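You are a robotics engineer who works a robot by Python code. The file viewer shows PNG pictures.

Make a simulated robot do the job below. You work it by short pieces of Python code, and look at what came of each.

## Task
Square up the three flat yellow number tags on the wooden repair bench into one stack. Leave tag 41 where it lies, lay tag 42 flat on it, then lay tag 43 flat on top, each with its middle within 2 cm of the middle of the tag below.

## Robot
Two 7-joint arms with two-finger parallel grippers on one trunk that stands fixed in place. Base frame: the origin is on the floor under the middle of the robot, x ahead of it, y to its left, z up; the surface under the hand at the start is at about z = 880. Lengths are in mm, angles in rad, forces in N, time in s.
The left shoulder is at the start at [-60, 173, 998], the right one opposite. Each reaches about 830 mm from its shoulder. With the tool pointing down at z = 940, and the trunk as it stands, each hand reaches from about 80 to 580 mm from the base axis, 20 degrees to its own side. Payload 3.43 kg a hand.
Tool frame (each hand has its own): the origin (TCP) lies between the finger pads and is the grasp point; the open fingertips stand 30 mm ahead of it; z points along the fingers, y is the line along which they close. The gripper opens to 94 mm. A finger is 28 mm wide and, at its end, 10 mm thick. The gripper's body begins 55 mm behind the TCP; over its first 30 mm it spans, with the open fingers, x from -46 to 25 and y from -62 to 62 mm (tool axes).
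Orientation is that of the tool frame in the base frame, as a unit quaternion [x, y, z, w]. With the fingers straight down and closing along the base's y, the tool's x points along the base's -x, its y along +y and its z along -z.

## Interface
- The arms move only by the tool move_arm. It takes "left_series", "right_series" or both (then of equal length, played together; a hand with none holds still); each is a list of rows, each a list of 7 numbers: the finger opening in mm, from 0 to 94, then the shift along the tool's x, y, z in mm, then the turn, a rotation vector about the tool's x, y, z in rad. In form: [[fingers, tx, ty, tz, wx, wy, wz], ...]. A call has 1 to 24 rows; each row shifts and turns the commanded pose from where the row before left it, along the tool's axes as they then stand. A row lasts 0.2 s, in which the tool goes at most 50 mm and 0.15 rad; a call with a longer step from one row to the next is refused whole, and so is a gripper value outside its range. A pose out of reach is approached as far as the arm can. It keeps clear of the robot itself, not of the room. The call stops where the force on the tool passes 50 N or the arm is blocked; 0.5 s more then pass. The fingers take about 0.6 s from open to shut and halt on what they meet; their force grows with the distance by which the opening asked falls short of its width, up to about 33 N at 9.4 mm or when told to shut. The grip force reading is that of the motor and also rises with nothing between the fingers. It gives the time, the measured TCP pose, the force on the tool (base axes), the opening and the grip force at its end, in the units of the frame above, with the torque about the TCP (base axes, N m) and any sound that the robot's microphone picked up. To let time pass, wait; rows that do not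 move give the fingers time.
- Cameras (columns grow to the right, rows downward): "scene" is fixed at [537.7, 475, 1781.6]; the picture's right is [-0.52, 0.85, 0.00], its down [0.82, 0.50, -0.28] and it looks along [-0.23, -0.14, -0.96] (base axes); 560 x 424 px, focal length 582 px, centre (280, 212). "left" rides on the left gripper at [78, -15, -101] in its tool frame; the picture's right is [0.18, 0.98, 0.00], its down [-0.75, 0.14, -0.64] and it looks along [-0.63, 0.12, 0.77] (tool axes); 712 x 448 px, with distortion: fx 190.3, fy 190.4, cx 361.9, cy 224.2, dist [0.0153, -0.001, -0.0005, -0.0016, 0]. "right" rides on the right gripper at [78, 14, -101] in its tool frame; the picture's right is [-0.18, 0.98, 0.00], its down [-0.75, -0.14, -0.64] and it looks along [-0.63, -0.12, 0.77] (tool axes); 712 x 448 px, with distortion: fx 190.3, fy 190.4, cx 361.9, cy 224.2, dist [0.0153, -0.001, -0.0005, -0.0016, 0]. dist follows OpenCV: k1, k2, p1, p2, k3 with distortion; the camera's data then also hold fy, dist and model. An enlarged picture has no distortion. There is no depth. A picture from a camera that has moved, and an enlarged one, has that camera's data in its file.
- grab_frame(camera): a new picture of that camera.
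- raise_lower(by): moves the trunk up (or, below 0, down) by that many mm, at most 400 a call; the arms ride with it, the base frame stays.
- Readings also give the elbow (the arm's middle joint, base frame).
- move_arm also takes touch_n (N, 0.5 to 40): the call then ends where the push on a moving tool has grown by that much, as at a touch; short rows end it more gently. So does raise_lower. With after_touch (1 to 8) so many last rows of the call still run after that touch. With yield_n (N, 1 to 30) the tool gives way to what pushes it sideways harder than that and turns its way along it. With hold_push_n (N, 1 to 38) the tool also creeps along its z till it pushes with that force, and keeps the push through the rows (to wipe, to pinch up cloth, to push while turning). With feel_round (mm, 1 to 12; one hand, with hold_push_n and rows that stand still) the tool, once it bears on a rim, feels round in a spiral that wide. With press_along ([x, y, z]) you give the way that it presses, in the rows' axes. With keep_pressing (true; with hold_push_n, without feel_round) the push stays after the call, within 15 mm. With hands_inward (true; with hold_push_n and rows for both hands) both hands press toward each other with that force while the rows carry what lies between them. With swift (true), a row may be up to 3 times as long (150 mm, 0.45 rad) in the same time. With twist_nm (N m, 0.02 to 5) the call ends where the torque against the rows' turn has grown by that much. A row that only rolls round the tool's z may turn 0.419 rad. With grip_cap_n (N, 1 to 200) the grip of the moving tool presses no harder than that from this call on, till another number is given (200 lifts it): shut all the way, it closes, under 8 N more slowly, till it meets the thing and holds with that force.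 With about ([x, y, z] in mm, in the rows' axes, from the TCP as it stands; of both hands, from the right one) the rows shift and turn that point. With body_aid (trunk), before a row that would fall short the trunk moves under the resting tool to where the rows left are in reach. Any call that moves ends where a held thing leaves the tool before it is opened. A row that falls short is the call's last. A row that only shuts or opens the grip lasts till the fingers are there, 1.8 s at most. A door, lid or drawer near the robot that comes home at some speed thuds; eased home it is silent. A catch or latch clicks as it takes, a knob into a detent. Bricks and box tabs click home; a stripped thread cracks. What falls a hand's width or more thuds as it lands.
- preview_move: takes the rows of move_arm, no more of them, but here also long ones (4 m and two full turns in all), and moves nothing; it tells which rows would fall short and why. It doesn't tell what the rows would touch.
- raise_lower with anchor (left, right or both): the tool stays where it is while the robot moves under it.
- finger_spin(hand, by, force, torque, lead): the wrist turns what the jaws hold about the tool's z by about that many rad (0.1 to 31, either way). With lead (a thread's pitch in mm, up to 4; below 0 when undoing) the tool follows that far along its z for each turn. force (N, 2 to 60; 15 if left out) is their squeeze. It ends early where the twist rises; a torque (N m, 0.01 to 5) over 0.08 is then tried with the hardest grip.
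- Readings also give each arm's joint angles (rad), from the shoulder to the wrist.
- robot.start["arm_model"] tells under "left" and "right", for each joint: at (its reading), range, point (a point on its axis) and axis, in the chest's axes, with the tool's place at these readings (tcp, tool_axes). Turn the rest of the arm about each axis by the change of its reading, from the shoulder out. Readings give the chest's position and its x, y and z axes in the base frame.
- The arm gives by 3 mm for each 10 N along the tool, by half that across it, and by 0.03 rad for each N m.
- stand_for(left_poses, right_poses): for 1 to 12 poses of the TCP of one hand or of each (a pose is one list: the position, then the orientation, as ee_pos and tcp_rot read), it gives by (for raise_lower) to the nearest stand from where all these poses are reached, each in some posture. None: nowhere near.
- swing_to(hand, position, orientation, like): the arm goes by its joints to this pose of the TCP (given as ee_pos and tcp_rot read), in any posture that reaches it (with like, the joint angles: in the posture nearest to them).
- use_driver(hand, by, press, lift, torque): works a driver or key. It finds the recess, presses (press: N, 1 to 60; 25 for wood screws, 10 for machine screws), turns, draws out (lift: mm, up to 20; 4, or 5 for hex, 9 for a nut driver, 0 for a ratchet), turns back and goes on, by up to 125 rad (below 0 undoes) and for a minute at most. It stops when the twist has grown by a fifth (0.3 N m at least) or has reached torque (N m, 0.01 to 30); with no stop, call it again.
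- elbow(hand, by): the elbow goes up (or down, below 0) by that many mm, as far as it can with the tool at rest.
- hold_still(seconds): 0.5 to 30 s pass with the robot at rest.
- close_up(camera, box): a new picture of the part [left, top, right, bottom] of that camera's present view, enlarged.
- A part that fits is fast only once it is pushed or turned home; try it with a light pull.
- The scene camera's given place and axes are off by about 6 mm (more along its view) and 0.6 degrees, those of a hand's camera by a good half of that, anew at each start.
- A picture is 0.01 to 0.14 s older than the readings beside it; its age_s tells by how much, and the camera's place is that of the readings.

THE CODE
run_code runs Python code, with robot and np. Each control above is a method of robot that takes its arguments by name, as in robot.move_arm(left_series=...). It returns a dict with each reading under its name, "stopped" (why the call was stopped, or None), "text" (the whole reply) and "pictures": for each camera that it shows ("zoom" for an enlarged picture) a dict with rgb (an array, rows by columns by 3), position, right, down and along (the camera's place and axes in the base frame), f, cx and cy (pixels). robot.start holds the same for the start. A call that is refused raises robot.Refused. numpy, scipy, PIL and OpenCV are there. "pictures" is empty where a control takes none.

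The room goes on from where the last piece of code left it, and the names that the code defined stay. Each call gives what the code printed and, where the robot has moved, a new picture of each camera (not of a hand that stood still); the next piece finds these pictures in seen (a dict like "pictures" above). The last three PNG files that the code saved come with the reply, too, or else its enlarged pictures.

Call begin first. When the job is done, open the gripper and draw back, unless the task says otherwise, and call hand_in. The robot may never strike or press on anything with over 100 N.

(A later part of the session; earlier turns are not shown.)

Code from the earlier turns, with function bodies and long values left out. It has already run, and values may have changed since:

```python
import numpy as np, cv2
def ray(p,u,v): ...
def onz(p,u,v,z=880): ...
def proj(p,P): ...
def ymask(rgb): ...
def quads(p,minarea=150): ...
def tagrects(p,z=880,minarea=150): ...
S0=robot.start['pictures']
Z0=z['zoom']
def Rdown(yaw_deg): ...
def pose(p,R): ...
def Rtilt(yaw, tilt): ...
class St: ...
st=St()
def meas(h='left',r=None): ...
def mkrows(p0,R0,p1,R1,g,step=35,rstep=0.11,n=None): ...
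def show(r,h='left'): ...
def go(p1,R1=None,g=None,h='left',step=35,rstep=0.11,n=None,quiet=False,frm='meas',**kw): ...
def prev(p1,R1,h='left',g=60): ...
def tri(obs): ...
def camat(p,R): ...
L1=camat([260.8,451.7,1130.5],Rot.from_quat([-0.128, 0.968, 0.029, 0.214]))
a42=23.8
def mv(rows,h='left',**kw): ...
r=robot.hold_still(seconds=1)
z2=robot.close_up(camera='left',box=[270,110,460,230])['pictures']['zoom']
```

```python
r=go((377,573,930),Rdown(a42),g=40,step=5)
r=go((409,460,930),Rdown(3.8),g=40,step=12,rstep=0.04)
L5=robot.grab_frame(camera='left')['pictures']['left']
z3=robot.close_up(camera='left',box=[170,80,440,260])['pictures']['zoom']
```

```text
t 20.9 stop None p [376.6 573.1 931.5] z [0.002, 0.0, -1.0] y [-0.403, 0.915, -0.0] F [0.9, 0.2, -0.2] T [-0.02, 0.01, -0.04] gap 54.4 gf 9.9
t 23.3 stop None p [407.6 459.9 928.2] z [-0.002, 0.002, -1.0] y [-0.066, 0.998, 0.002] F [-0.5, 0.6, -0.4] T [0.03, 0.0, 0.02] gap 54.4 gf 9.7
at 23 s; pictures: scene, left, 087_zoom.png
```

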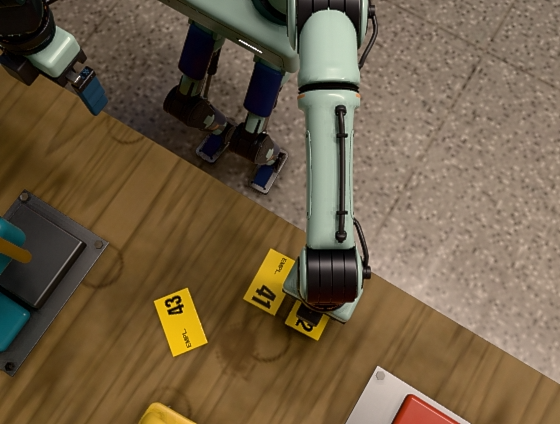

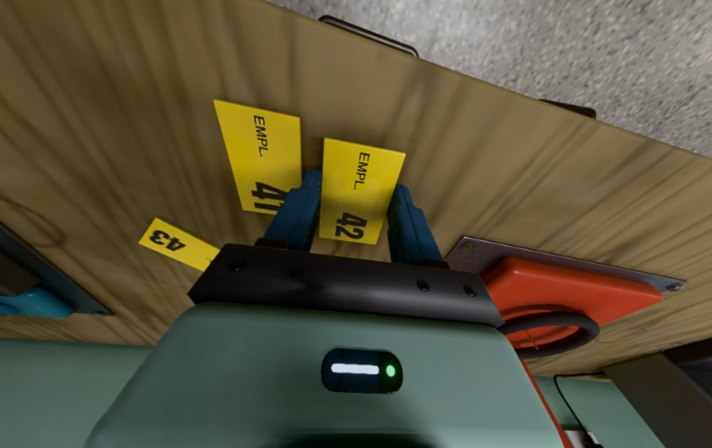

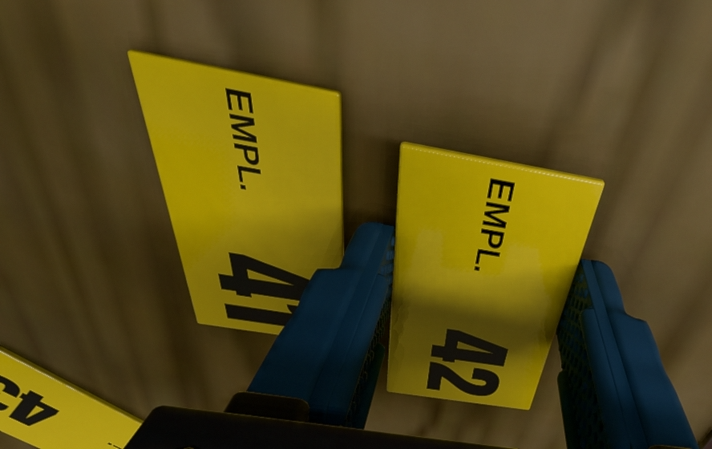

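```python
p,R=meas()
A=np.array([onz(z3,*uv,z=881.5) for uv in [(128,52),(341,94),(198,323)]])
B=np.array([onz(z3,*uv,z=p[2]-28) for uv in [(401,145),(604,183),(387,391),(529,409)]])
print(A,B)
cA=(A[1]+A[2])/2; cB=B.mean(0)
ang=lambda v: np.degrees(np.arctan2(v[1],v[0]))
print(cA,cB,ang(A[2]-A[0]),ang(A[1]-A[0])-90,ang(B[2]-B[0]),ang(B[3]-B[1]),np.linalg.norm(A[2]-A[0]),np.linalg.norm(A[1]-A[0]),np.linalg.norm(B[2]-B[0]),np.linalg.norm(B[1]-B[0]))
d=cA-cB; tgt=np.array([p[0]+d[0],p[1]+d[1],922.]); print(tgt)
r=go([tgt[0],tgt[1],928],Rdown(3.8),g=40,step=10)
r=go(tgt,Rdown(3.8),g=40,step=3)
z3=robot.close_up(camera='left',box=[270,110,460,260])['pictures']['zoom']
```

```text
[[372.56 351.24 881.5 ]
 [368.63 406.37 881.5 ]
 [461.81 357.36 881.5 ]] [[371.97 426.29 900.2 ]
 [368.02 481.14 900.2 ]
 [461.21 432.44 900.2 ]
 [457.21 487.15 900.2 ]]
[415.22 381.87 881.5 ] [414.6  456.76 900.2 ] 3.9233511314529 4.0843466345002355 3.9471176832326846 3.8521615084191625 89.45850215140328 55.27097543298778 89.45423358322839 55.000997108040444
[408.21 385.01 922.  ]
t 25.3 stop None p [409.  385.8 928.2] z [-0.004, 0.004, -1.0] y [-0.066, 0.998, 0.004] F [0.2, -1.0, 0.0] T [-0.01, -0.02, 0.01] gap 54.4 gf 9.8
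t 26.2 stop None p [408.  385.8 922.1] z [0.002, -0.006, -1.0] y [-0.068, 0.998, -0.006] F [0.3, 0.1, -0.5] T [0.01, -0.02, -0.05] gap 54.4 gf 9.8
at 26 s; pictures: scene, left, 091_zoom.png
```

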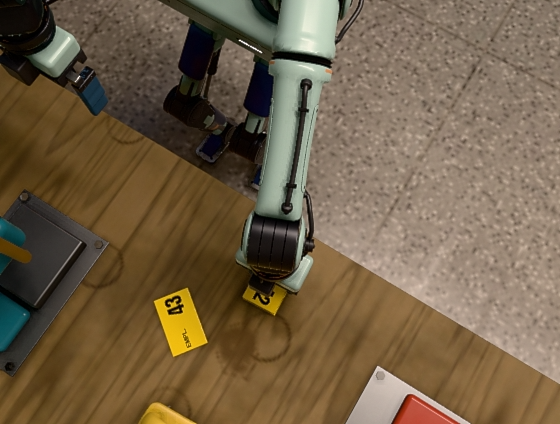

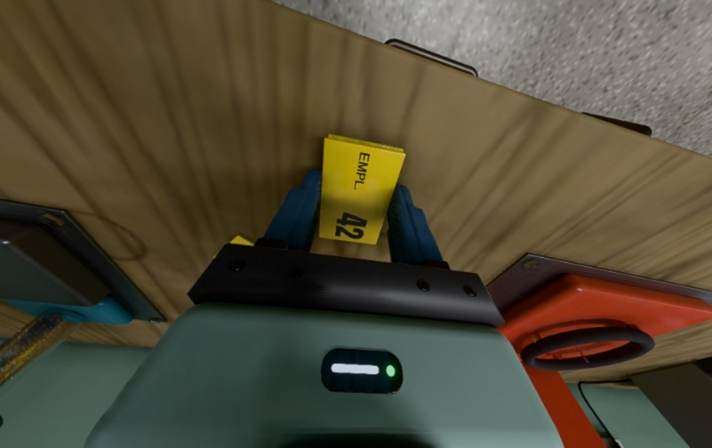

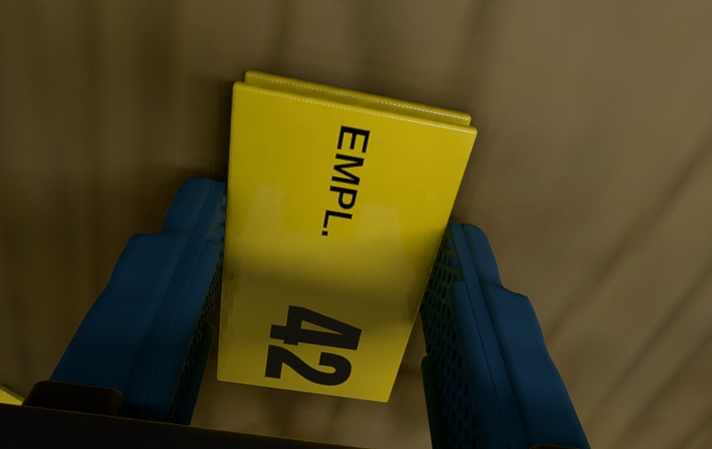

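```python
p,R=meas()
A=np.array([onz(z3,*uv,z=881.5) for uv in [(245,73),(471,117)]])
B=np.array([onz(z3,*uv,z=p[2]-28) for uv in [(233,85),(477,131)]])
d=A.mean(0)-B.mean(0); print(A,B,d)
dd=R.inv().apply([d[0],d[1],0]); print(dd)
r=mv([[40,dd[0]/2,dd[1]/2,2,0,0,0]]*2)
r=mv([[40,0,0,0.7,0,0,0]]*16,touch_n=1.5)
r=robot.hold_still(seconds=0.6); st.last=r; show(r)
z3=robot.close_up(camera='left',box=[270,110,460,260])['pictures']['zoom']
```

```text
[[372.67 351.53 881.5 ]
 [368.83 405.69 881.5 ]] [[371.92 350.65 894.1 ]
 [367.92 404.57 894.1 ]] [  0.83   1.   -12.6 ]
[-0.9   0.94 -0.  ]
t 26.9 stop None p [410.3 386.1 918.6] z [0.002, -0.006, -1.0] y [-0.07, 0.998, -0.006] F [-0.6, -0.3, -0.8] T [-0.02, 0.02, -0.04] gap 54.4 gf 9.1
t 29.3 stop stopped in row 10 (left hand): the force on the tool changed by as much as was asked; the commanded pose now lies on the row's line, as far along as the tool got p [409.  386.4 913.2] z [0.002, -0.006, -1.0] y [-0.07, 0.998, -0.006] F [-0.2, -0.1, 0.0] T [0.01, -0.01, -0.04] gap 54.4 gf 9.7
t 29.9 stop None p [409.  386.4 913.2] z [0.002, -0.006, -1.0] y [-0.07, 0.998, -0.006] F [-0.1, 0.2, 0.1] T [-0.01, 0.04, 0.06] gap 54.4 gf 10.0
at 30 s; pictures: scene, left, 096_zoom.png
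```

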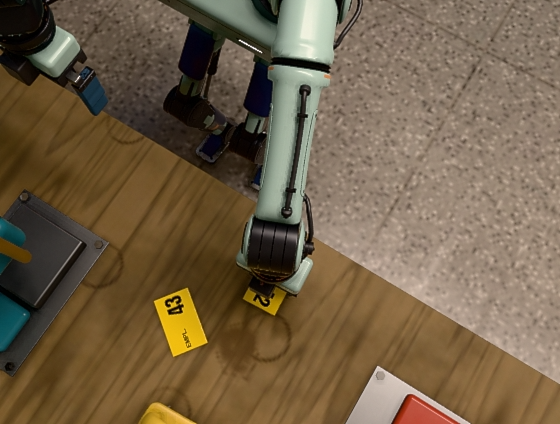

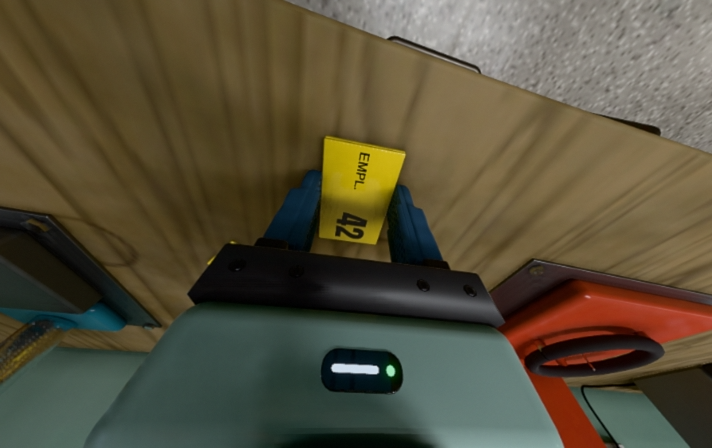

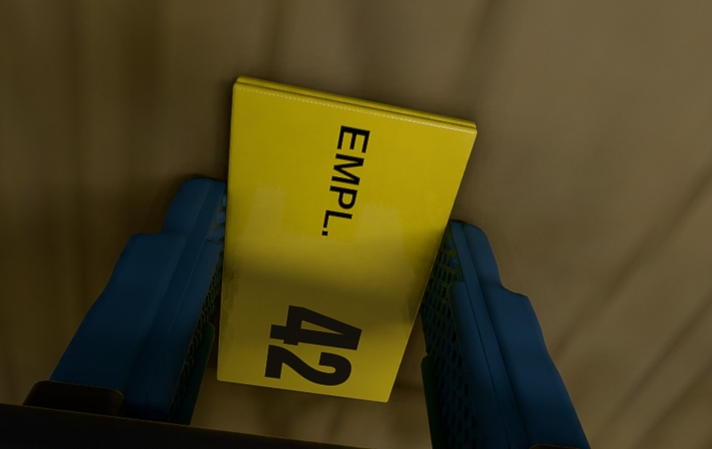

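```python
r=mv([[58,0,0,0,0,0,0]]*2+[[68,0,0,0,0,0,0]]*2)
r=mv([[68,0,0,-3,0,0,0],[68,0,0,-7,0,0,0],[68,0,0,-15,0,0,0],[68,0,0,-20,0,0,0]])
r=go((400,370,975),Rtilt(10,8),g=68,step=15)
L6=robot.grab_frame(camera='left')['pictures']['left']
z3=robot.close_up(camera='left',box=[300,100,460,210])['pictures']['zoom']
print(tagrects(L6,883))
```

```text
t 31.1 stop None p [409.  386.4 913.2] z [0.002, -0.006, -1.0] y [-0.07, 0.998, -0.006] F [-0.2, 0.7, 0.3] T [-0.04, 0.03, -0.01] gap 68.7 gf 0.0
t 32.5 stop None p [409.9 385.7 957.9] z [0.002, -0.006, -1.0] y [-0.07, 0.998, -0.006] F [0.3, 1.1, 0.4] T [-0.01, -0.01, 0.0] gap 68.7 gf 0.1
t 33.5 stop None p [398.7 371.6 974.3] z [0.138, 0.022, -0.99] y [-0.174, 0.985, -0.002] F [0.4, -0.1, 0.3] T [0.0, 0.03, -0.01] gap 68.7 gf 0.1
[(517.2, 266.6, 52.6, 19.2, -27.0), (415.8, 382.4, 89.1, 54.3, 3.3)]
at 33 s; pictures: scene, left, 102_zoom.png
```

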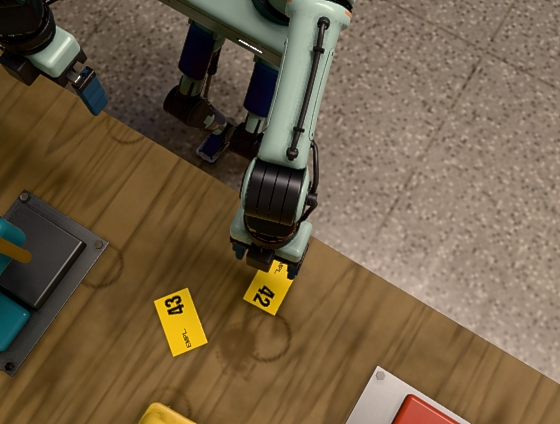

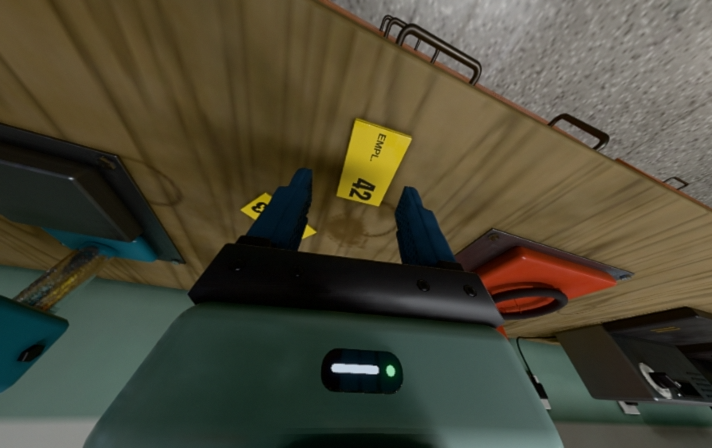

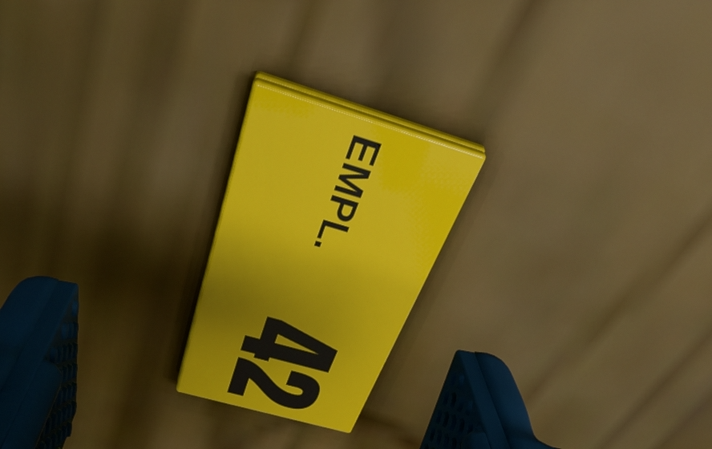

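```python
c43=np.array([541.5,296.0]); a43=54.; u43=np.array([np.cos(np.radians(a43)),np.sin(np.radians(a43))])
for yaw in (54,-126):
  for off in (0,10,18,25):
    c=c43-off*u43; R=Rdown(yaw); p=np.array([c[0],c[1],909.])
    p0,R0=meas(); rows=mkrows(p0,R0,p,R,70,50,0.15)
    r=robot.preview_move(left_series=rows); print(yaw,off,p,r['text'])
print('press plate',onz(S0['scene'],108,243),onz(S0['scene'],23,190),onz(S0['scene'],10,374))
print('lever',tri([(S0['scene'],28,257),(L1,40,246)]))
print('brush',onz(S0['scene'],156,403,z=920),onz(S0['scene'],195,423,z=920))
```

```text
54 0 [541.5 296.  909. ] every row is in reach
54 10 [535.62 287.91 909.  ] every row is in reach
54 18 [530.92 281.44 909.  ] every row is in reach
54 25 [526.81 275.77 909.  ] every row is in reach
-126 0 [541.5 296.  909. ] every row is in reach
-126 10 [535.62 287.91 909.  ] every row is in reach
-126 18 [530.92 281.44 909.  ] every row is in reach
-126 25 [526.81 275.77 909.  ] every row is in reach
press plate [503.69 134.28 880.  ] [504.35 -35.98 880.  ] [742.21 128.08 880.  ]
lever (array([ 564.24,  141.17, 1128.91]), [19.94782489099661, 19.947824890996344])
brush [656.76 343.38 920.  ] [650.15 404.91 920.  ]
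at 33 s; pictures: scene
```

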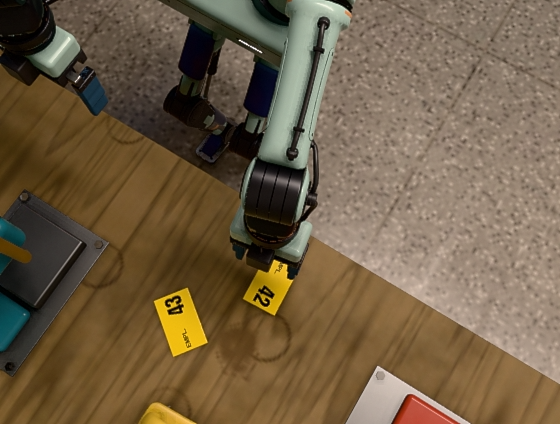

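```python
for uv in [(92,168),(40,246),(95,190),(120,165)]:
    print(uv,tri([(S0['scene'],28,257),(L1,*uv)]))
r=go((400,340,1010),Rtilt(30,15),g=70,step=20)
L7=robot.grab_frame(camera='left')['pictures']['left']
zz=robot.close_up(camera='scene',box=[0,180,140,380])
```

```text
(92, 168) (array([580.35,  95.11, 998.33]), [2.153062677977421, 2.153062677977425])
(40, 246) (array([ 564.24,  141.17, 1128.91]), [19.94782489099661, 19.947824890996344])
(95, 190) (array([ 578.98,  114.85, 1035.76]), [0.46196208084797213, 0.46196208084788787])
(120, 165) (array([586.59, 100.39, 979.54]), [11.894862898100618, 11.894862898100582])
t 34.8 stop None p [ 399.6  338.5 1011.6] z [0.22, 0.13, -0.967] y [-0.498, 0.867, 0.004] F [-0.1, 1.3, 0.4] T [0.06, -0.01, -0.02] gap 70.4 gf 0.1
at 35 s; pictures: scene, left, 115_zoom.png
```

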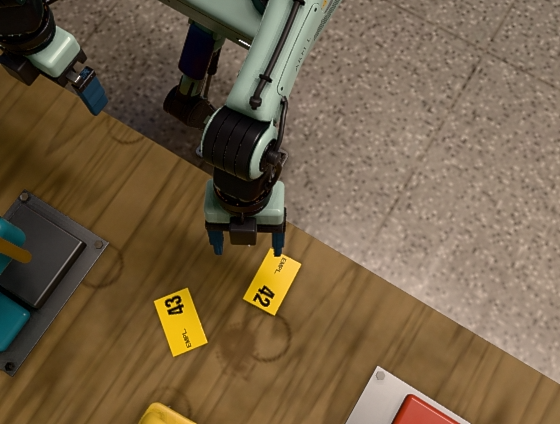

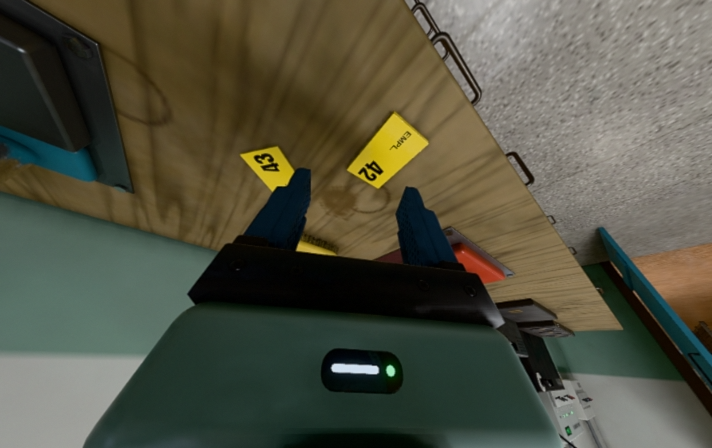

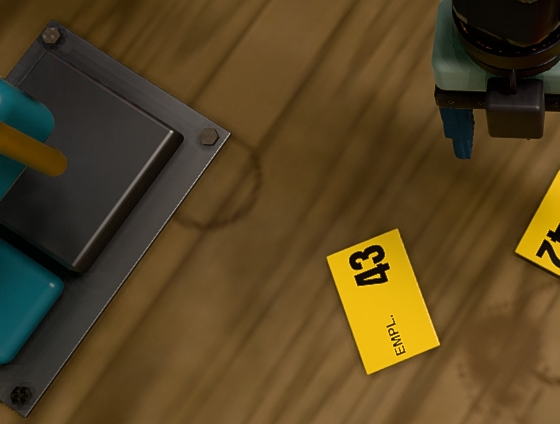

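```python
r=go((440,310,1000),Rdown(-40),g=70,step=20,rstep=0.12)
r=go((460,300,985),Rdown(-126),g=70,step=20,rstep=0.12)
print(r['left_joint angles'])
c=c43-18*u43
r=go((c[0]-20,c[1],950),Rdown(-126),g=70,step=12)
print(r['left_joint angles'])
L8=robot.grab_frame(camera='left')['pictures']['left']
z4=robot.close_up(camera='left',box=[250,90,470,250])['pictures']['zoom']
print(tagrects(z4,882))
```

```text
t 37.5 stop None p [441. 311. 999.] z [0.004, -0.006, -1.0] y [0.643, 0.766, -0.002] F [0.0, -0.2, -0.1] T [0.0, -0.03, 0.0] gap 70.4 gf 0.0
t 40.5 stop None p [459.2 298.2 983.4] z [-0.001, 0.002, -1.0] y [0.806, -0.591, -0.002] F [0.4, 0.3, 0.8] T [0.05, 0.02, -0.05] gap 70.4 gf 0.0
[0.03, 0.51, -0.042, 1.084, -0.323, 1.382, -2.26]
t 42.1 stop None p [511.9 281.4 950.1] z [-0.002, 0.004, -1.0] y [0.806, -0.591, -0.004] F [0.2, 0.1, -0.3] T [-0.01, 0.0, 0.02] gap 70.4 gf 0.1
[0.023, 0.761, -0.033, 0.745, -0.319, 1.471, -2.267]
[(444.4, 371.9, 22.2, 14.5, 4.6), (545.0, 313.8, 62.0, 41.6, -25.7)]
at 42 s; pictures: scene, left, 121_zoom.png
```

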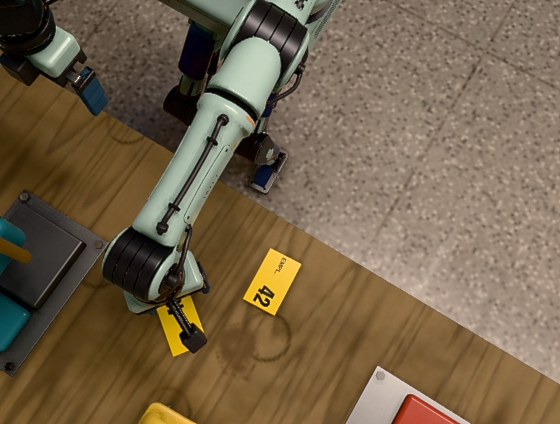

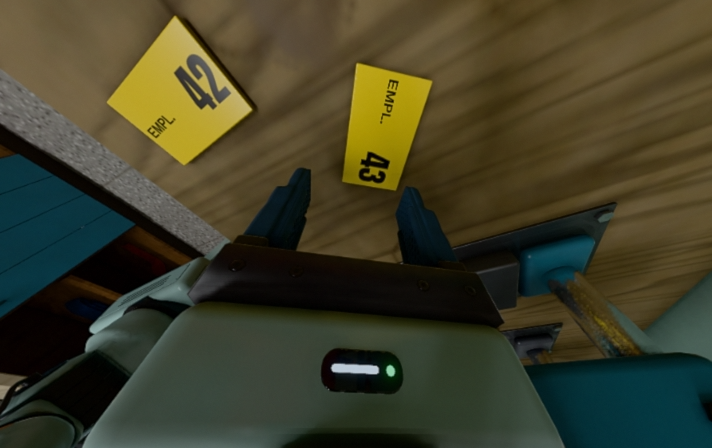

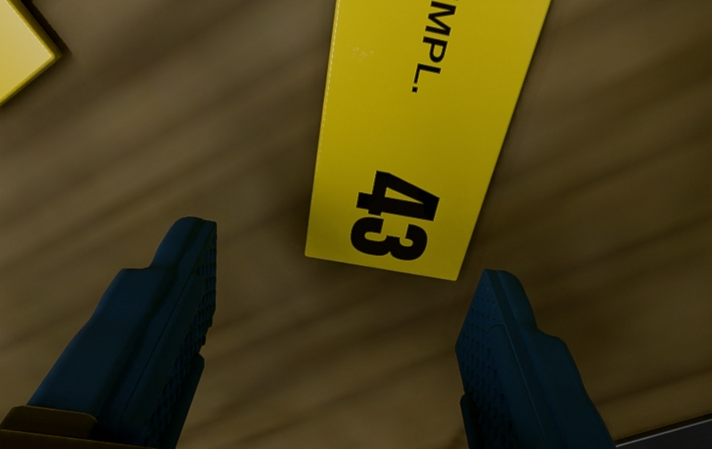

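```python
t=tagrects(L8,882.5); print(t)
t43=[x for x in t if abs(x[0]-541)<15][0]
p,R=meas()
c43m=np.array(t43[:2])+2.3*R.as_matrix()[:2,1]; print(c43m)
c=c43m-16*u43
yaw43=-126
r=go((c[0],c[1],932),Rdown(yaw43),g=70,step=6)
r=go((c[0],c[1],923),Rdown(yaw43),g=70,step=3)
print(r['left_joint angles'])
z5=robot.close_up(camera='left',box=[270,80,470,230])['pictures']['zoom']
```

```text
[(546.4, 316.5, 56.8, 54.0, 54.3), (409.5, 389.9, 89.6, 54.8, 4.0)]
[548.25 315.14]
t 44.0 stop None p [535.6 301.3 935.1] z [0.006, 0.005, -1.0] y [0.812, -0.584, 0.002] F [0.7, 0.1, -0.9] T [0.03, -0.05, 0.0] gap 70.4 gf 0.1
t 45.6 stop None p [536.3 301.9 923.2] z [0.004, -0.007, -1.0] y [0.812, -0.584, 0.007] F [-0.8, -0.7, -0.2] T [0.0, -0.02, 0.03] gap 70.4 gf 0.1
[0.07, 1.04, -0.099, 0.251, -0.232, 1.655, -2.375]
at 46 s; pictures: scene, left, 125_zoom.png
```

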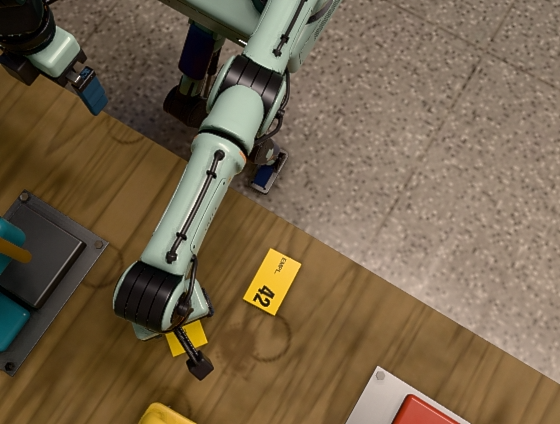

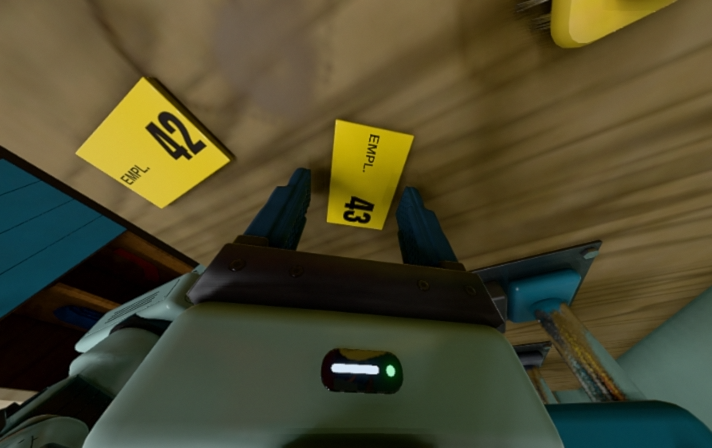

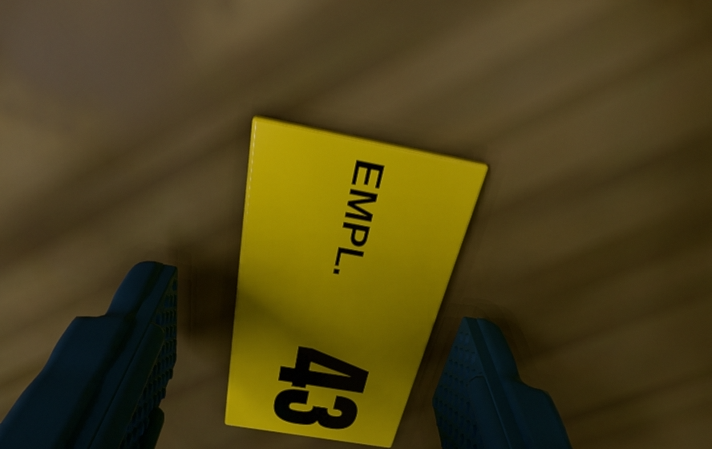

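```python
p,R=meas()
C=np.array([onz(z5,*uv,z=882) for uv in [(253,119),(488,167),(225,425),(391,447)]])
print(C,C.mean(0),ang(C[0]-C[2]),ang(C[1]-C[3]),np.linalg.norm(C[0]-C[2]),np.linalg.norm(C[0]-C[1]))
print(R.inv().apply(C-p))
c43m=C.mean(0)[:2]+2.3*R.as_matrix()[:2,1]; print(c43m)
c=c43m-15*u43; print(c)
r=go((c[0],c[1],921),Rdown(yaw43),g=70,step=4)
r=robot.hold_still(seconds=0.5); st.last=r; show(r)
print(r['left_joint angles'])
z5=robot.close_up(camera='left',box=[270,80,470,230])['pictures']['zoom']
```

```text
[[542.05 354.56 882.  ]
 [586.23 322.87 882.  ]
 [490.3  282.61 882.  ]
 [534.54 251.29 882.  ]] [538.28 302.83 882.  ] 54.276701017109914 54.168091924471746 88.62796529456351 54.374932741543915
[[ 46.25 -26.39  40.84]
 [ 46.34  27.98  41.23]
 [-42.38 -26.36  41.17]
 [-41.96  27.84  41.55]]
[540.15 301.49]
[531.33 289.36]
t 46.7 stop None p [533.2 289.2 920.5] z [-0.003, 0.001, -1.0] y [0.806, -0.591, -0.003] F [-0.2, -0.1, 0.1] T [0.0, 0.0, 0.0] gap 70.4 gf 0.0
t 47.2 stop None p [533.3 289.1 920.4] z [-0.002, -0.001, -1.0] y [0.806, -0.591, -0.001] F [-0.3, 0.1, -0.8] T [0.04, -0.02, 0.02] gap 70.4 gf 0.0
[0.044, 0.925, -0.072, 0.511, -0.276, 1.527, -2.323]
at 47 s; pictures: scene, left, 129_zoom.png
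```

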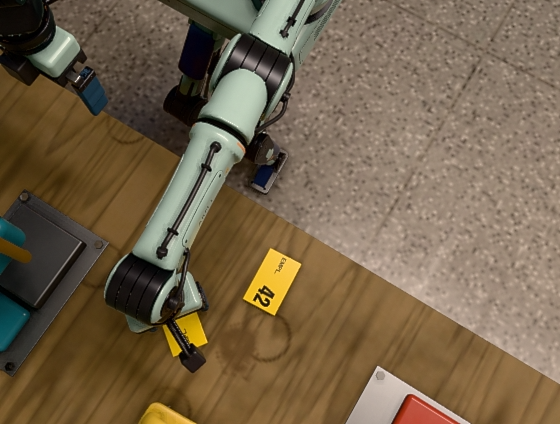

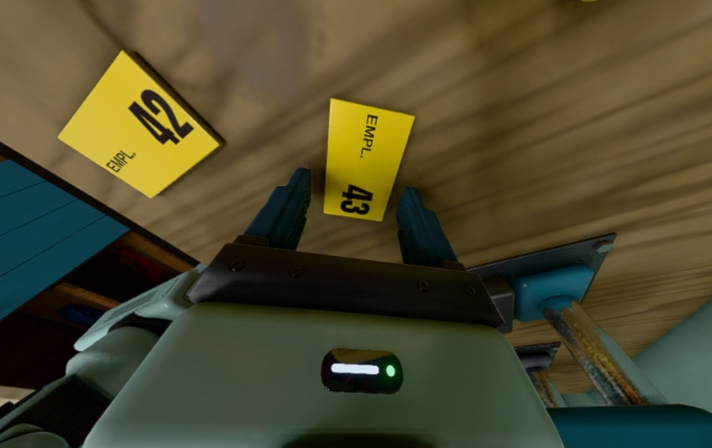

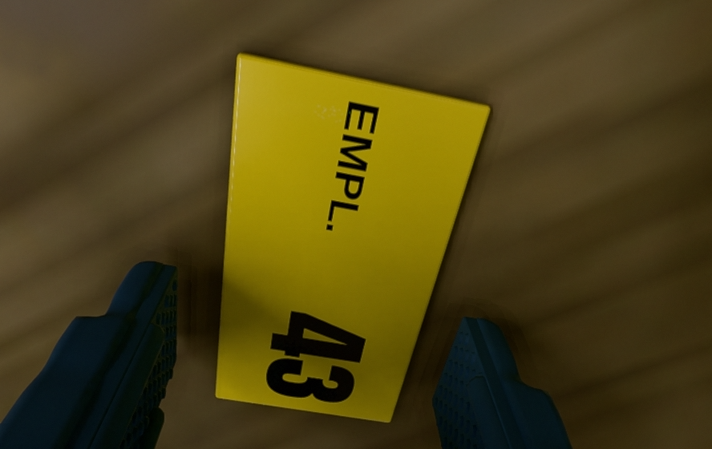

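```python
p,R=meas()
C=np.array([onz(z5,*uv,z=882) for uv in [(238,56),(491,108),(216,398),(391,422)]])
Ct=R.inv().apply(C-p); print(Ct,Ct.mean(0))
dy=float(np.clip(Ct.mean(0)[1]+2.5,-3,3))
r=mv([[70,0,dy/2,2,0,0,0]]*2)
r=mv([[70,0,0,0.9,0,0,0]]*14,touch_n=3)
z5=robot.close_up(camera='left',box=[270,80,470,230])['pictures']['zoom']
```

```text
[[ 56.36 -32.12  38.33]
 [ 56.99  22.22  38.28]
 [-32.27 -31.41  38.49]
 [-31.51  22.92  38.44]] [12.39 -4.6  38.38]
t 47.9 stop None p [532.  290.7 915.8] z [-0.003, 0.001, -1.0] y [0.806, -0.591, -0.003] F [-0.8, 0.4, 0.2] T [-0.03, 0.02, 0.01] gap 70.4 gf 0.1
t 50.6 stop stopped in row 11 (left hand): the force on the tool changed by as much as was asked; the commanded pose now lies on the row's line, as far along as the tool got p [531.5 291.  910.2] z [-0.002, -0.001, -1.0] y [0.806, -0.591, -0.001] F [-0.9, 0.6, 1.1] T [0.0, -0.02, 0.01] gap 70.4 gf 0.0
at 51 s; pictures: scene, left, 133_zoom.png
```

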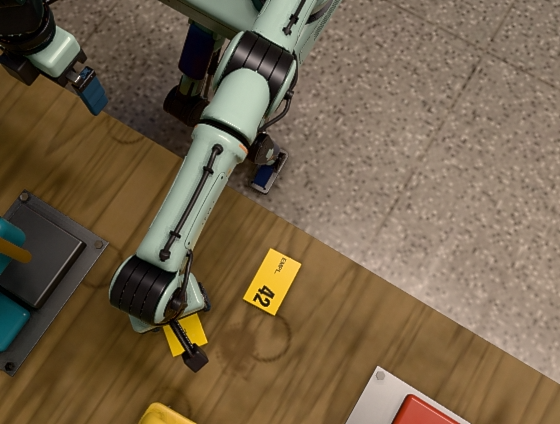

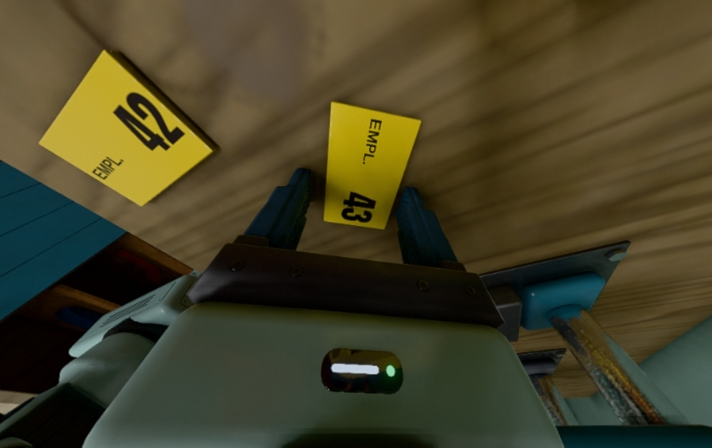

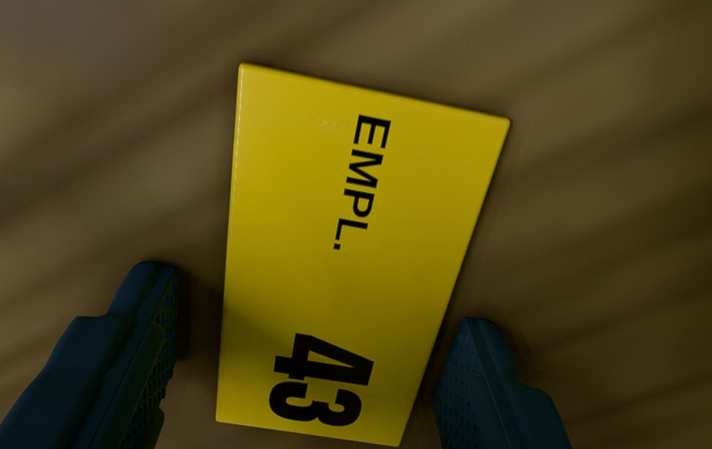

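```python
r=mv([[70,0,0,0,0,0,0]]*3,hold_push_n=2)
r=mv([[62,0,0,0,0,0,0]]*3+[[40,0,0,0,0,0,0]]*6,hold_push_n=2,grip_cap_n=12)
za=robot.close_up(camera='left',box=[270,80,470,230])['pictures']['zoom']
if 52<r['left_finger_gap']<57:
    r=mv([[40,0,0,-1,0,0,0],[40,0,0,-2,0,0,0],[40,0,0,-3,0,0,0],[40,0,0,-3,0,0,0],[40,0,0,-3,0,0,0]])
    r=robot.hold_still(seconds=1); st.last=r; show(r)
    zb=robot.close_up(camera='left',box=[270,80,470,230])['pictures']['zoom']
```

```text
t 51.5 stop None p [531.5 291.  910.1] z [0.0, 0.0, -1.0] y [0.807, -0.59, 0.0] F [0.7, 0.4, 2.5] T [0.07, 0.13, -0.05] gap 70.6 gf 0.2
t 54.6 stop None p [531.5 290.3 910.1] z [-0.001, 0.002, -1.0] y [0.807, -0.59, -0.002] F [0.5, 0.2, 2.6] T [-0.04, -0.03, 0.0] gap 54.4 gf 9.4
t 56.0 stop None p [531.5 291.1 921. ] z [-0.001, 0.006, -1.0] y [0.806, -0.591, -0.004] F [-0.6, 1.0, -0.1] T [-0.01, -0.01, -0.03] gap 54.4 gf 10.2
t 57.0 stop None p [531.6 291.1 920.9] z [-0.001, 0.006, -1.0] y [0.806, -0.591, -0.004] F [0.1, -0.2, 0.4] T [-0.01, -0.01, -0.02] gap 54.4 gf 10.0
at 57 s; pictures: scene, left, 137_zoom.png, 140_zoom.png
```

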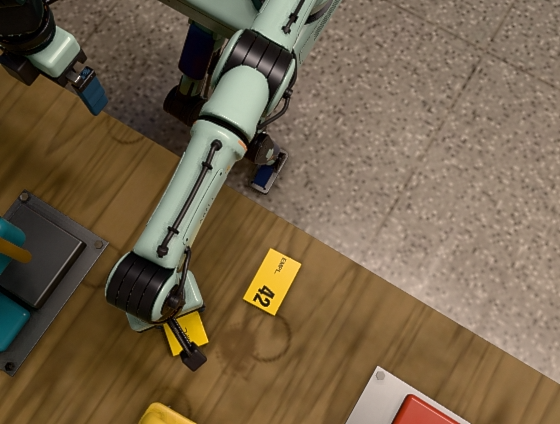

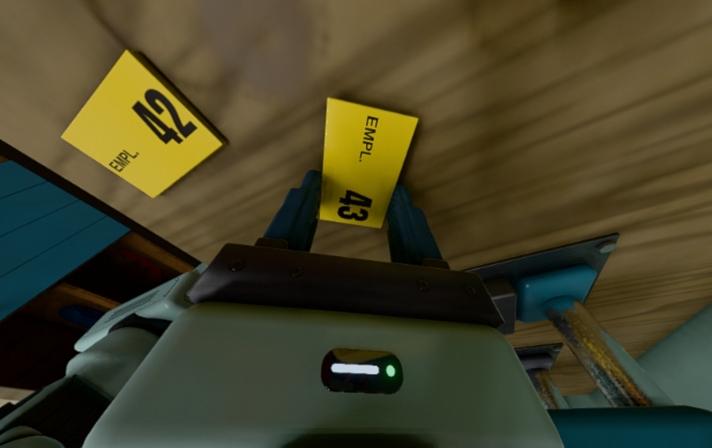

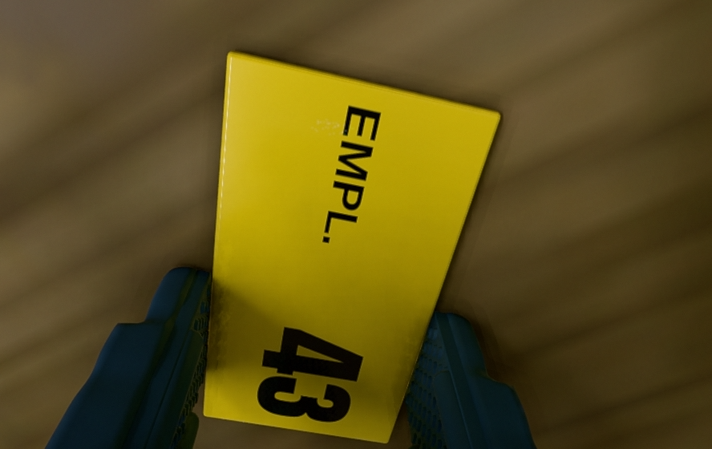

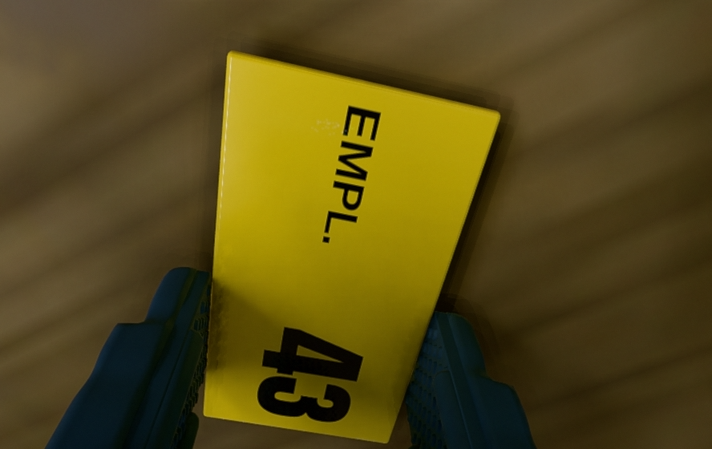

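```python
r=go((515,291,934),Rdown(-126),g=40,step=6)
r=go((470,295,934),Rdown(-60),g=40,step=10,rstep=0.08)
if not r['stopped']:
    r=go((428,305,934),Rdown(3.8),g=40,step=10,rstep=0.08)
z6=robot.close_up(camera='left',box=[290,70,570,250])['pictures']['zoom']
```

```text
t 58.2 stop None p [514.8 289.8 934.1] z [-0.004, -0.005, -1.0] y [0.811, -0.586, -0.001] F [0.1, 0.3, 0.0] T [-0.01, -0.02, -0.02] gap 54.4 gf 9.9
t 61.6 stop None p [469.4 295.4 934.4] z [0.004, -0.0, -1.0] y [0.866, 0.5, 0.004] F [-0.1, -0.1, -0.3] T [0.0, 0.01, -0.03] gap 54.4 gf 9.7
t 64.9 stop None p [428.4 305.5 935.5] z [-0.0, 0.002, -1.0] y [-0.068, 0.998, 0.002] F [-0.8, 0.1, 0.3] T [-0.01, 0.0, 0.02] gap 54.4 gf 9.7
at 65 s; pictures: scene, left, 145_zoom.png
```

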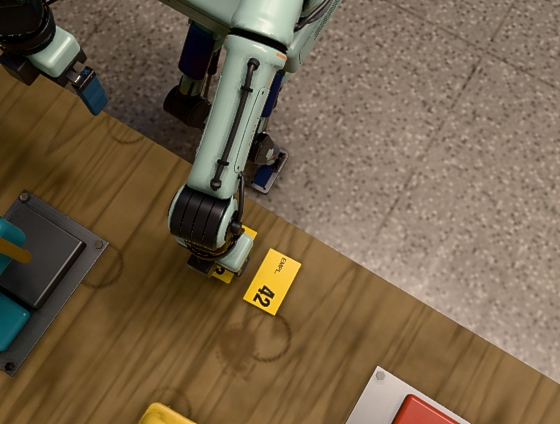

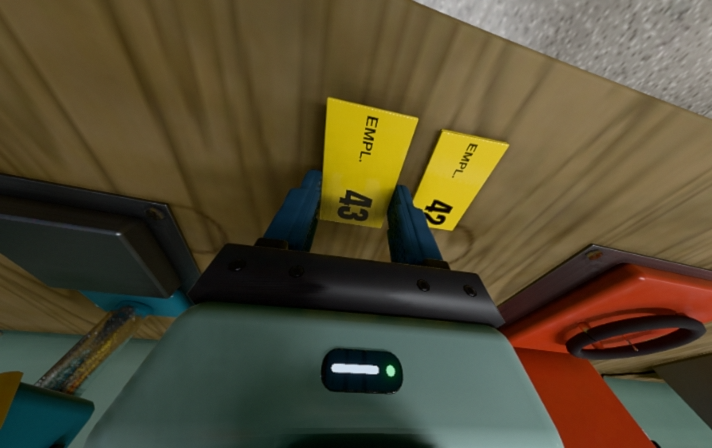

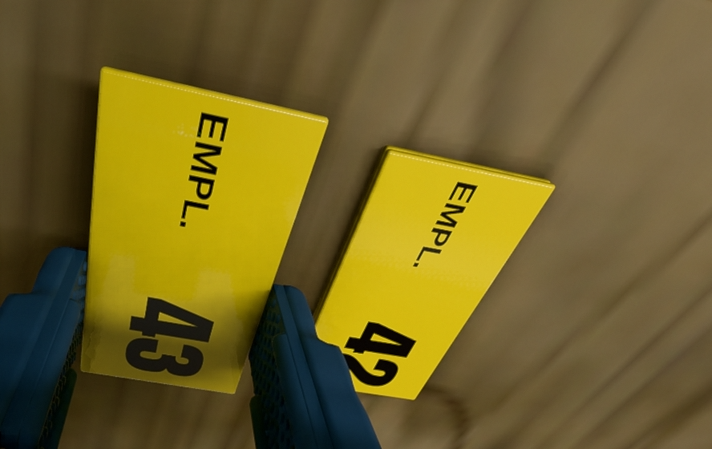

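```python
p,R=meas()
A=np.array([onz(z6,*uv,z=885) for uv in [(389,152),(555,187),(415,399)]])
B=np.array([onz(z6,*uv,z=p[2]-28) for uv in [(102,70),(328,122),(81,372),(235,393)]])
print(A,B)
cA=(A[0]+A[2])/2; cB=B.mean(0)
print(cA,cB,ang(A[2]-A[1]),ang(A[1]-A[0])-90,ang(B[2]-B[0]),ang(B[3]-B[1]),np.linalg.norm(A[2]-A[1]),np.linalg.norm(A[1]-A[0]),np.linalg.norm(B[2]-B[0]),np.linalg.norm(B[1]-B[0]))
d=cA-cB; tgt=np.array([p[0]+d[0],p[1]+d[1],925.]); print(tgt)
r=go([tgt[0],tgt[1],933],Rdown(3.8),g=40,step=10)
r=go(tgt,Rdown(3.8),g=40,step=3)
z7=robot.close_up(camera='left',box=[270,80,470,230])['pictures']['zoom']
```

```text
[[373.04 350.99 885.  ]
 [369.19 404.9  885.  ]
 [456.68 411.05 885.  ]] [[370.69 270.11 907.5 ]
 [367.5  323.52 907.5 ]
 [458.33 275.55 907.5 ]
 [454.22 329.04 907.5 ]]
[414.86 381.02 885.  ] [412.68 299.56 907.5 ] 4.019612971667537 4.090437770119848 3.5527089338212328 3.639941741067669 87.70981910416758 54.04217741926269 87.80995950456636 53.506343702393515
[430.58 386.96 925.  ]
t 67.1 stop None p [431.6 386.4 931.6] z [-0.002, 0.002, -1.0] y [-0.07, 0.998, 0.002] F [1.2, -0.5, -0.2] T [-0.03, 0.01, 0.01] gap 54.4 gf 9.3
t 68.1 stop None p [430.5 385.8 924.2] z [-0.0, 0.004, -1.0] y [-0.06, 0.998, 0.004] F [-0.1, 0.2, 0.0] T [0.0, 0.02, -0.03] gap 54.4 gf 10.0
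at 68 s; pictures: scene, left, 149_zoom.png
```

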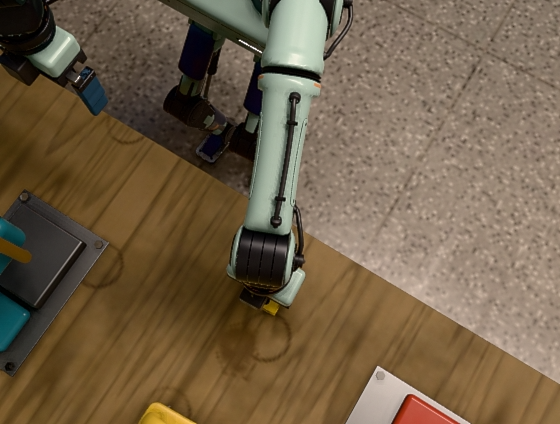

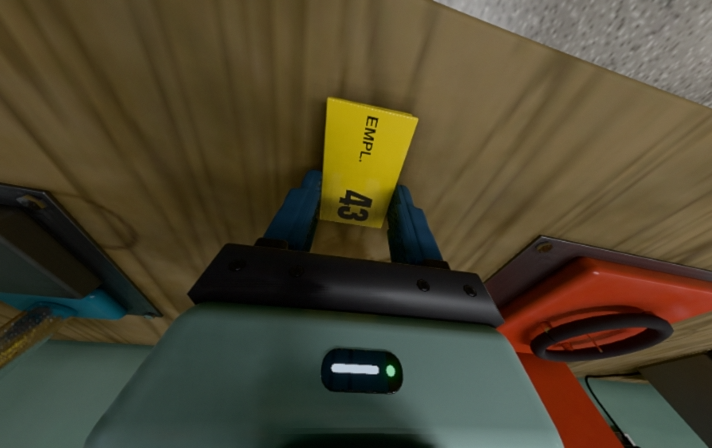

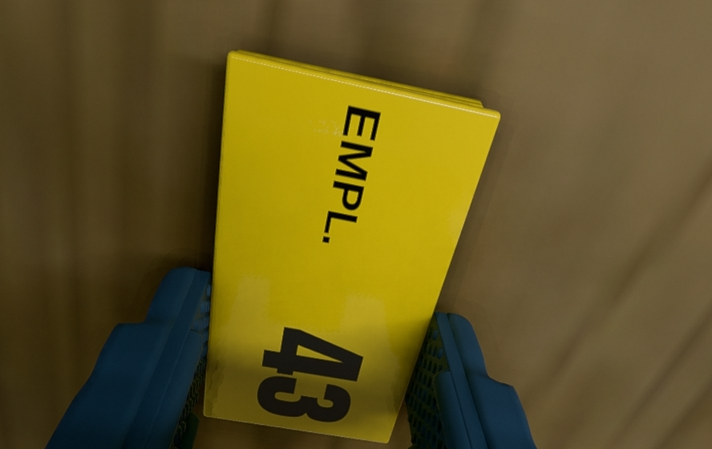

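```python
p,R=meas()
A=np.array([onz(z7,*uv,z=881.5) for uv in [(236,52),(482,103)]])
B=np.array([onz(z7,*uv,z=p[2]-28) for uv in [(228,54),(501,115)]])
d=A.mean(0)-B.mean(0); da=ang(A[1]-A[0])-ang(B[1]-B[0]); print(A,B,d,da)
dd=np.clip(R.inv().apply([d[0],d[1],0]),-2.5,2.5); w=-np.radians(np.clip(da,-1,1)); print(dd,w)
dd[1]-=w*57
r=mv([[40,dd[0]/2,dd[1]/2,1.2,0,0,w/2]]*2)
r=mv([[40,0,0,0.7,0,0,0]]*14,touch_n=1.5)
r=robot.hold_still(seconds=0.6); st.last=r; show(r)
z7=robot.close_up(camera='left',box=[270,80,470,230])['pictures']['zoom']
```

```text
[[372.95 352.92 881.5 ]
 [369.27 407.19 881.5 ]] [[371.54 352.99 896.2 ]
 [368.61 407.76 896.2 ]] [  1.03  -0.32 -14.7 ] 0.8202651027707333
[-1.01 -0.39 -0.  ] -0.014316326782558958
t 68.8 stop None p [432.1 387.8 922.1] z [-0.002, 0.002, -1.0] y [-0.078, 0.997, 0.002] F [0.4, 0.1, 0.1] T [-0.03, -0.01, -0.01] gap 54.4 gf 9.9
t 71.8 stop stopped in row 13 (left hand): the force on the tool changed by as much as was asked; the commanded pose now lies on the row's line, as far along as the tool got p [430.7 385.2 916.3] z [-0.002, 0.002, -1.0] y [-0.078, 0.997, 0.002] F [-0.5, 0.3, 0.1] T [-0.03, 0.0, 0.0] gap 54.4 gf 9.7
t 72.5 stop None p [430.7 385.2 916.3] z [-0.002, 0.002, -1.0] y [-0.078, 0.997, 0.002] F [0.1, 0.1, 0.4] T [0.0, 0.04, -0.01] gap 54.4 gf 10.4
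at 72 s; pictures: scene, left, 154_zoom.png
```

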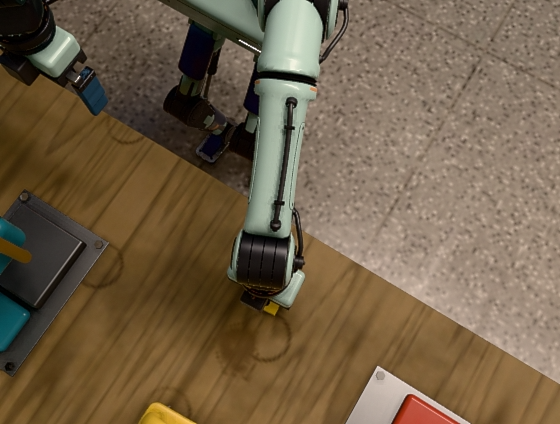

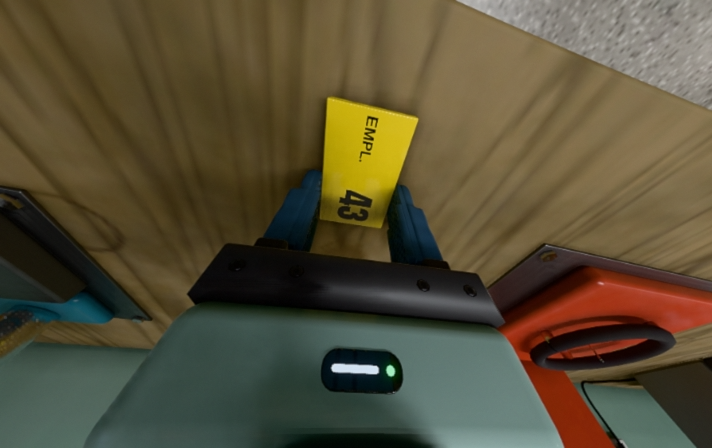

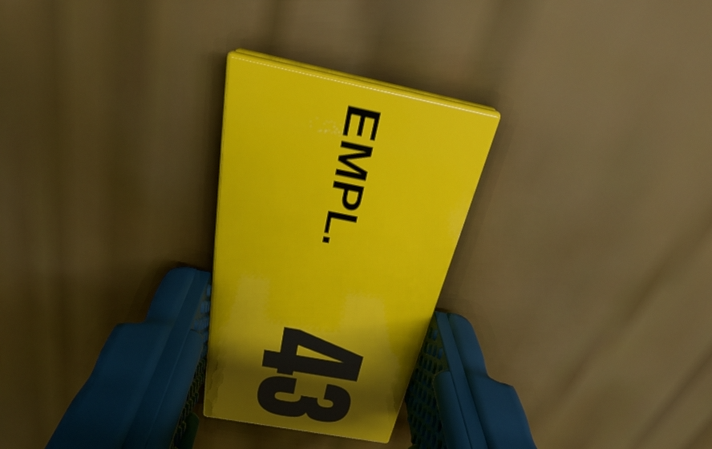

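```python
r=mv([[58,0,0,0,0,0,0]]*2+[[70,0,0,0,0,0,0]]*2)
r=mv([[70,0,0,-3,0,0,0],[70,0,0,-7,0,0,0],[70,0,0,-15,0,0,0],[70,0,0,-20,0,0,0]])
r=go((370,470,975),Rdown(-10),g=94,step=20)
L9=robot.grab_frame(camera='left')['pictures']['left']
cc=proj(L9,[416,382,885]); print(cc)
u0,v0=int(cc[0]),int(cc[1])
z8=robot.close_up(camera='left',box=[max(0,u0-70),max(0,v0-60),u0+70,v0+45])['pictures']['zoom']
r=go((290,400,1120),Rdown(0),g=94,step=25)
z9=robot.close_up(camera='scene',box=[130,220,450,424])['pictures']['zoom']
print('start',tagrects(Z0,882.5)); print('now',tagrects(z9,888.5))
z10=robot.close_up(camera='scene',box=[220,240,325,325])['pictures']['zoom']
```

```text
t 73.5 stop None p [430.7 385.2 916.3] z [-0.002, 0.002, -1.0] y [-0.078, 0.997, 0.002] F [0.0, 0.0, 0.2] T [-0.03, 0.0, 0.0] gap 70.5 gf 0.0
t 74.7 stop None p [431.1 386.2 961.2] z [-0.0, 0.002, -1.0] y [-0.078, 0.997, 0.002] F [-0.2, 1.0, -0.2] T [-0.03, -0.01, -0.01] gap 70.5 gf 0.0
t 76.3 stop None p [369.6 471.6 975. ] z [0.002, -0.004, -1.0] y [0.177, 0.984, -0.004] F [1.1, -0.8, 0.1] T [0.01, 0.0, -0.04] gap 93.9 gf 0.0
[286.15 201.28]
t 78.4 stop None p [ 290.7  398.7 1120. ] z [-0.004, -0.004, -1.0] y [-0.0, 1.0, -0.004] F [0.2, -0.2, -0.3] T [0.01, 0.01, -0.01] gap 93.9 gf 0.1
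start [(662.4, 363.8, 74.8, 28.5, -58.5), (387.0, 582.6, 89.1, 54.9, 23.9), (545.5, 301.6, 90.1, 55.1, 53.7), (419.6, 388.6, 89.9, 54.9, 3.5)]
now [(661.6, 364.5, 74.3, 28.3, -58.5), (419.5, 388.5, 89.9, 55.4, 3.6)]
at 78 s; pictures: scene, left, 160_zoom.png, 162_zoom.png, 163_zoom.png
```

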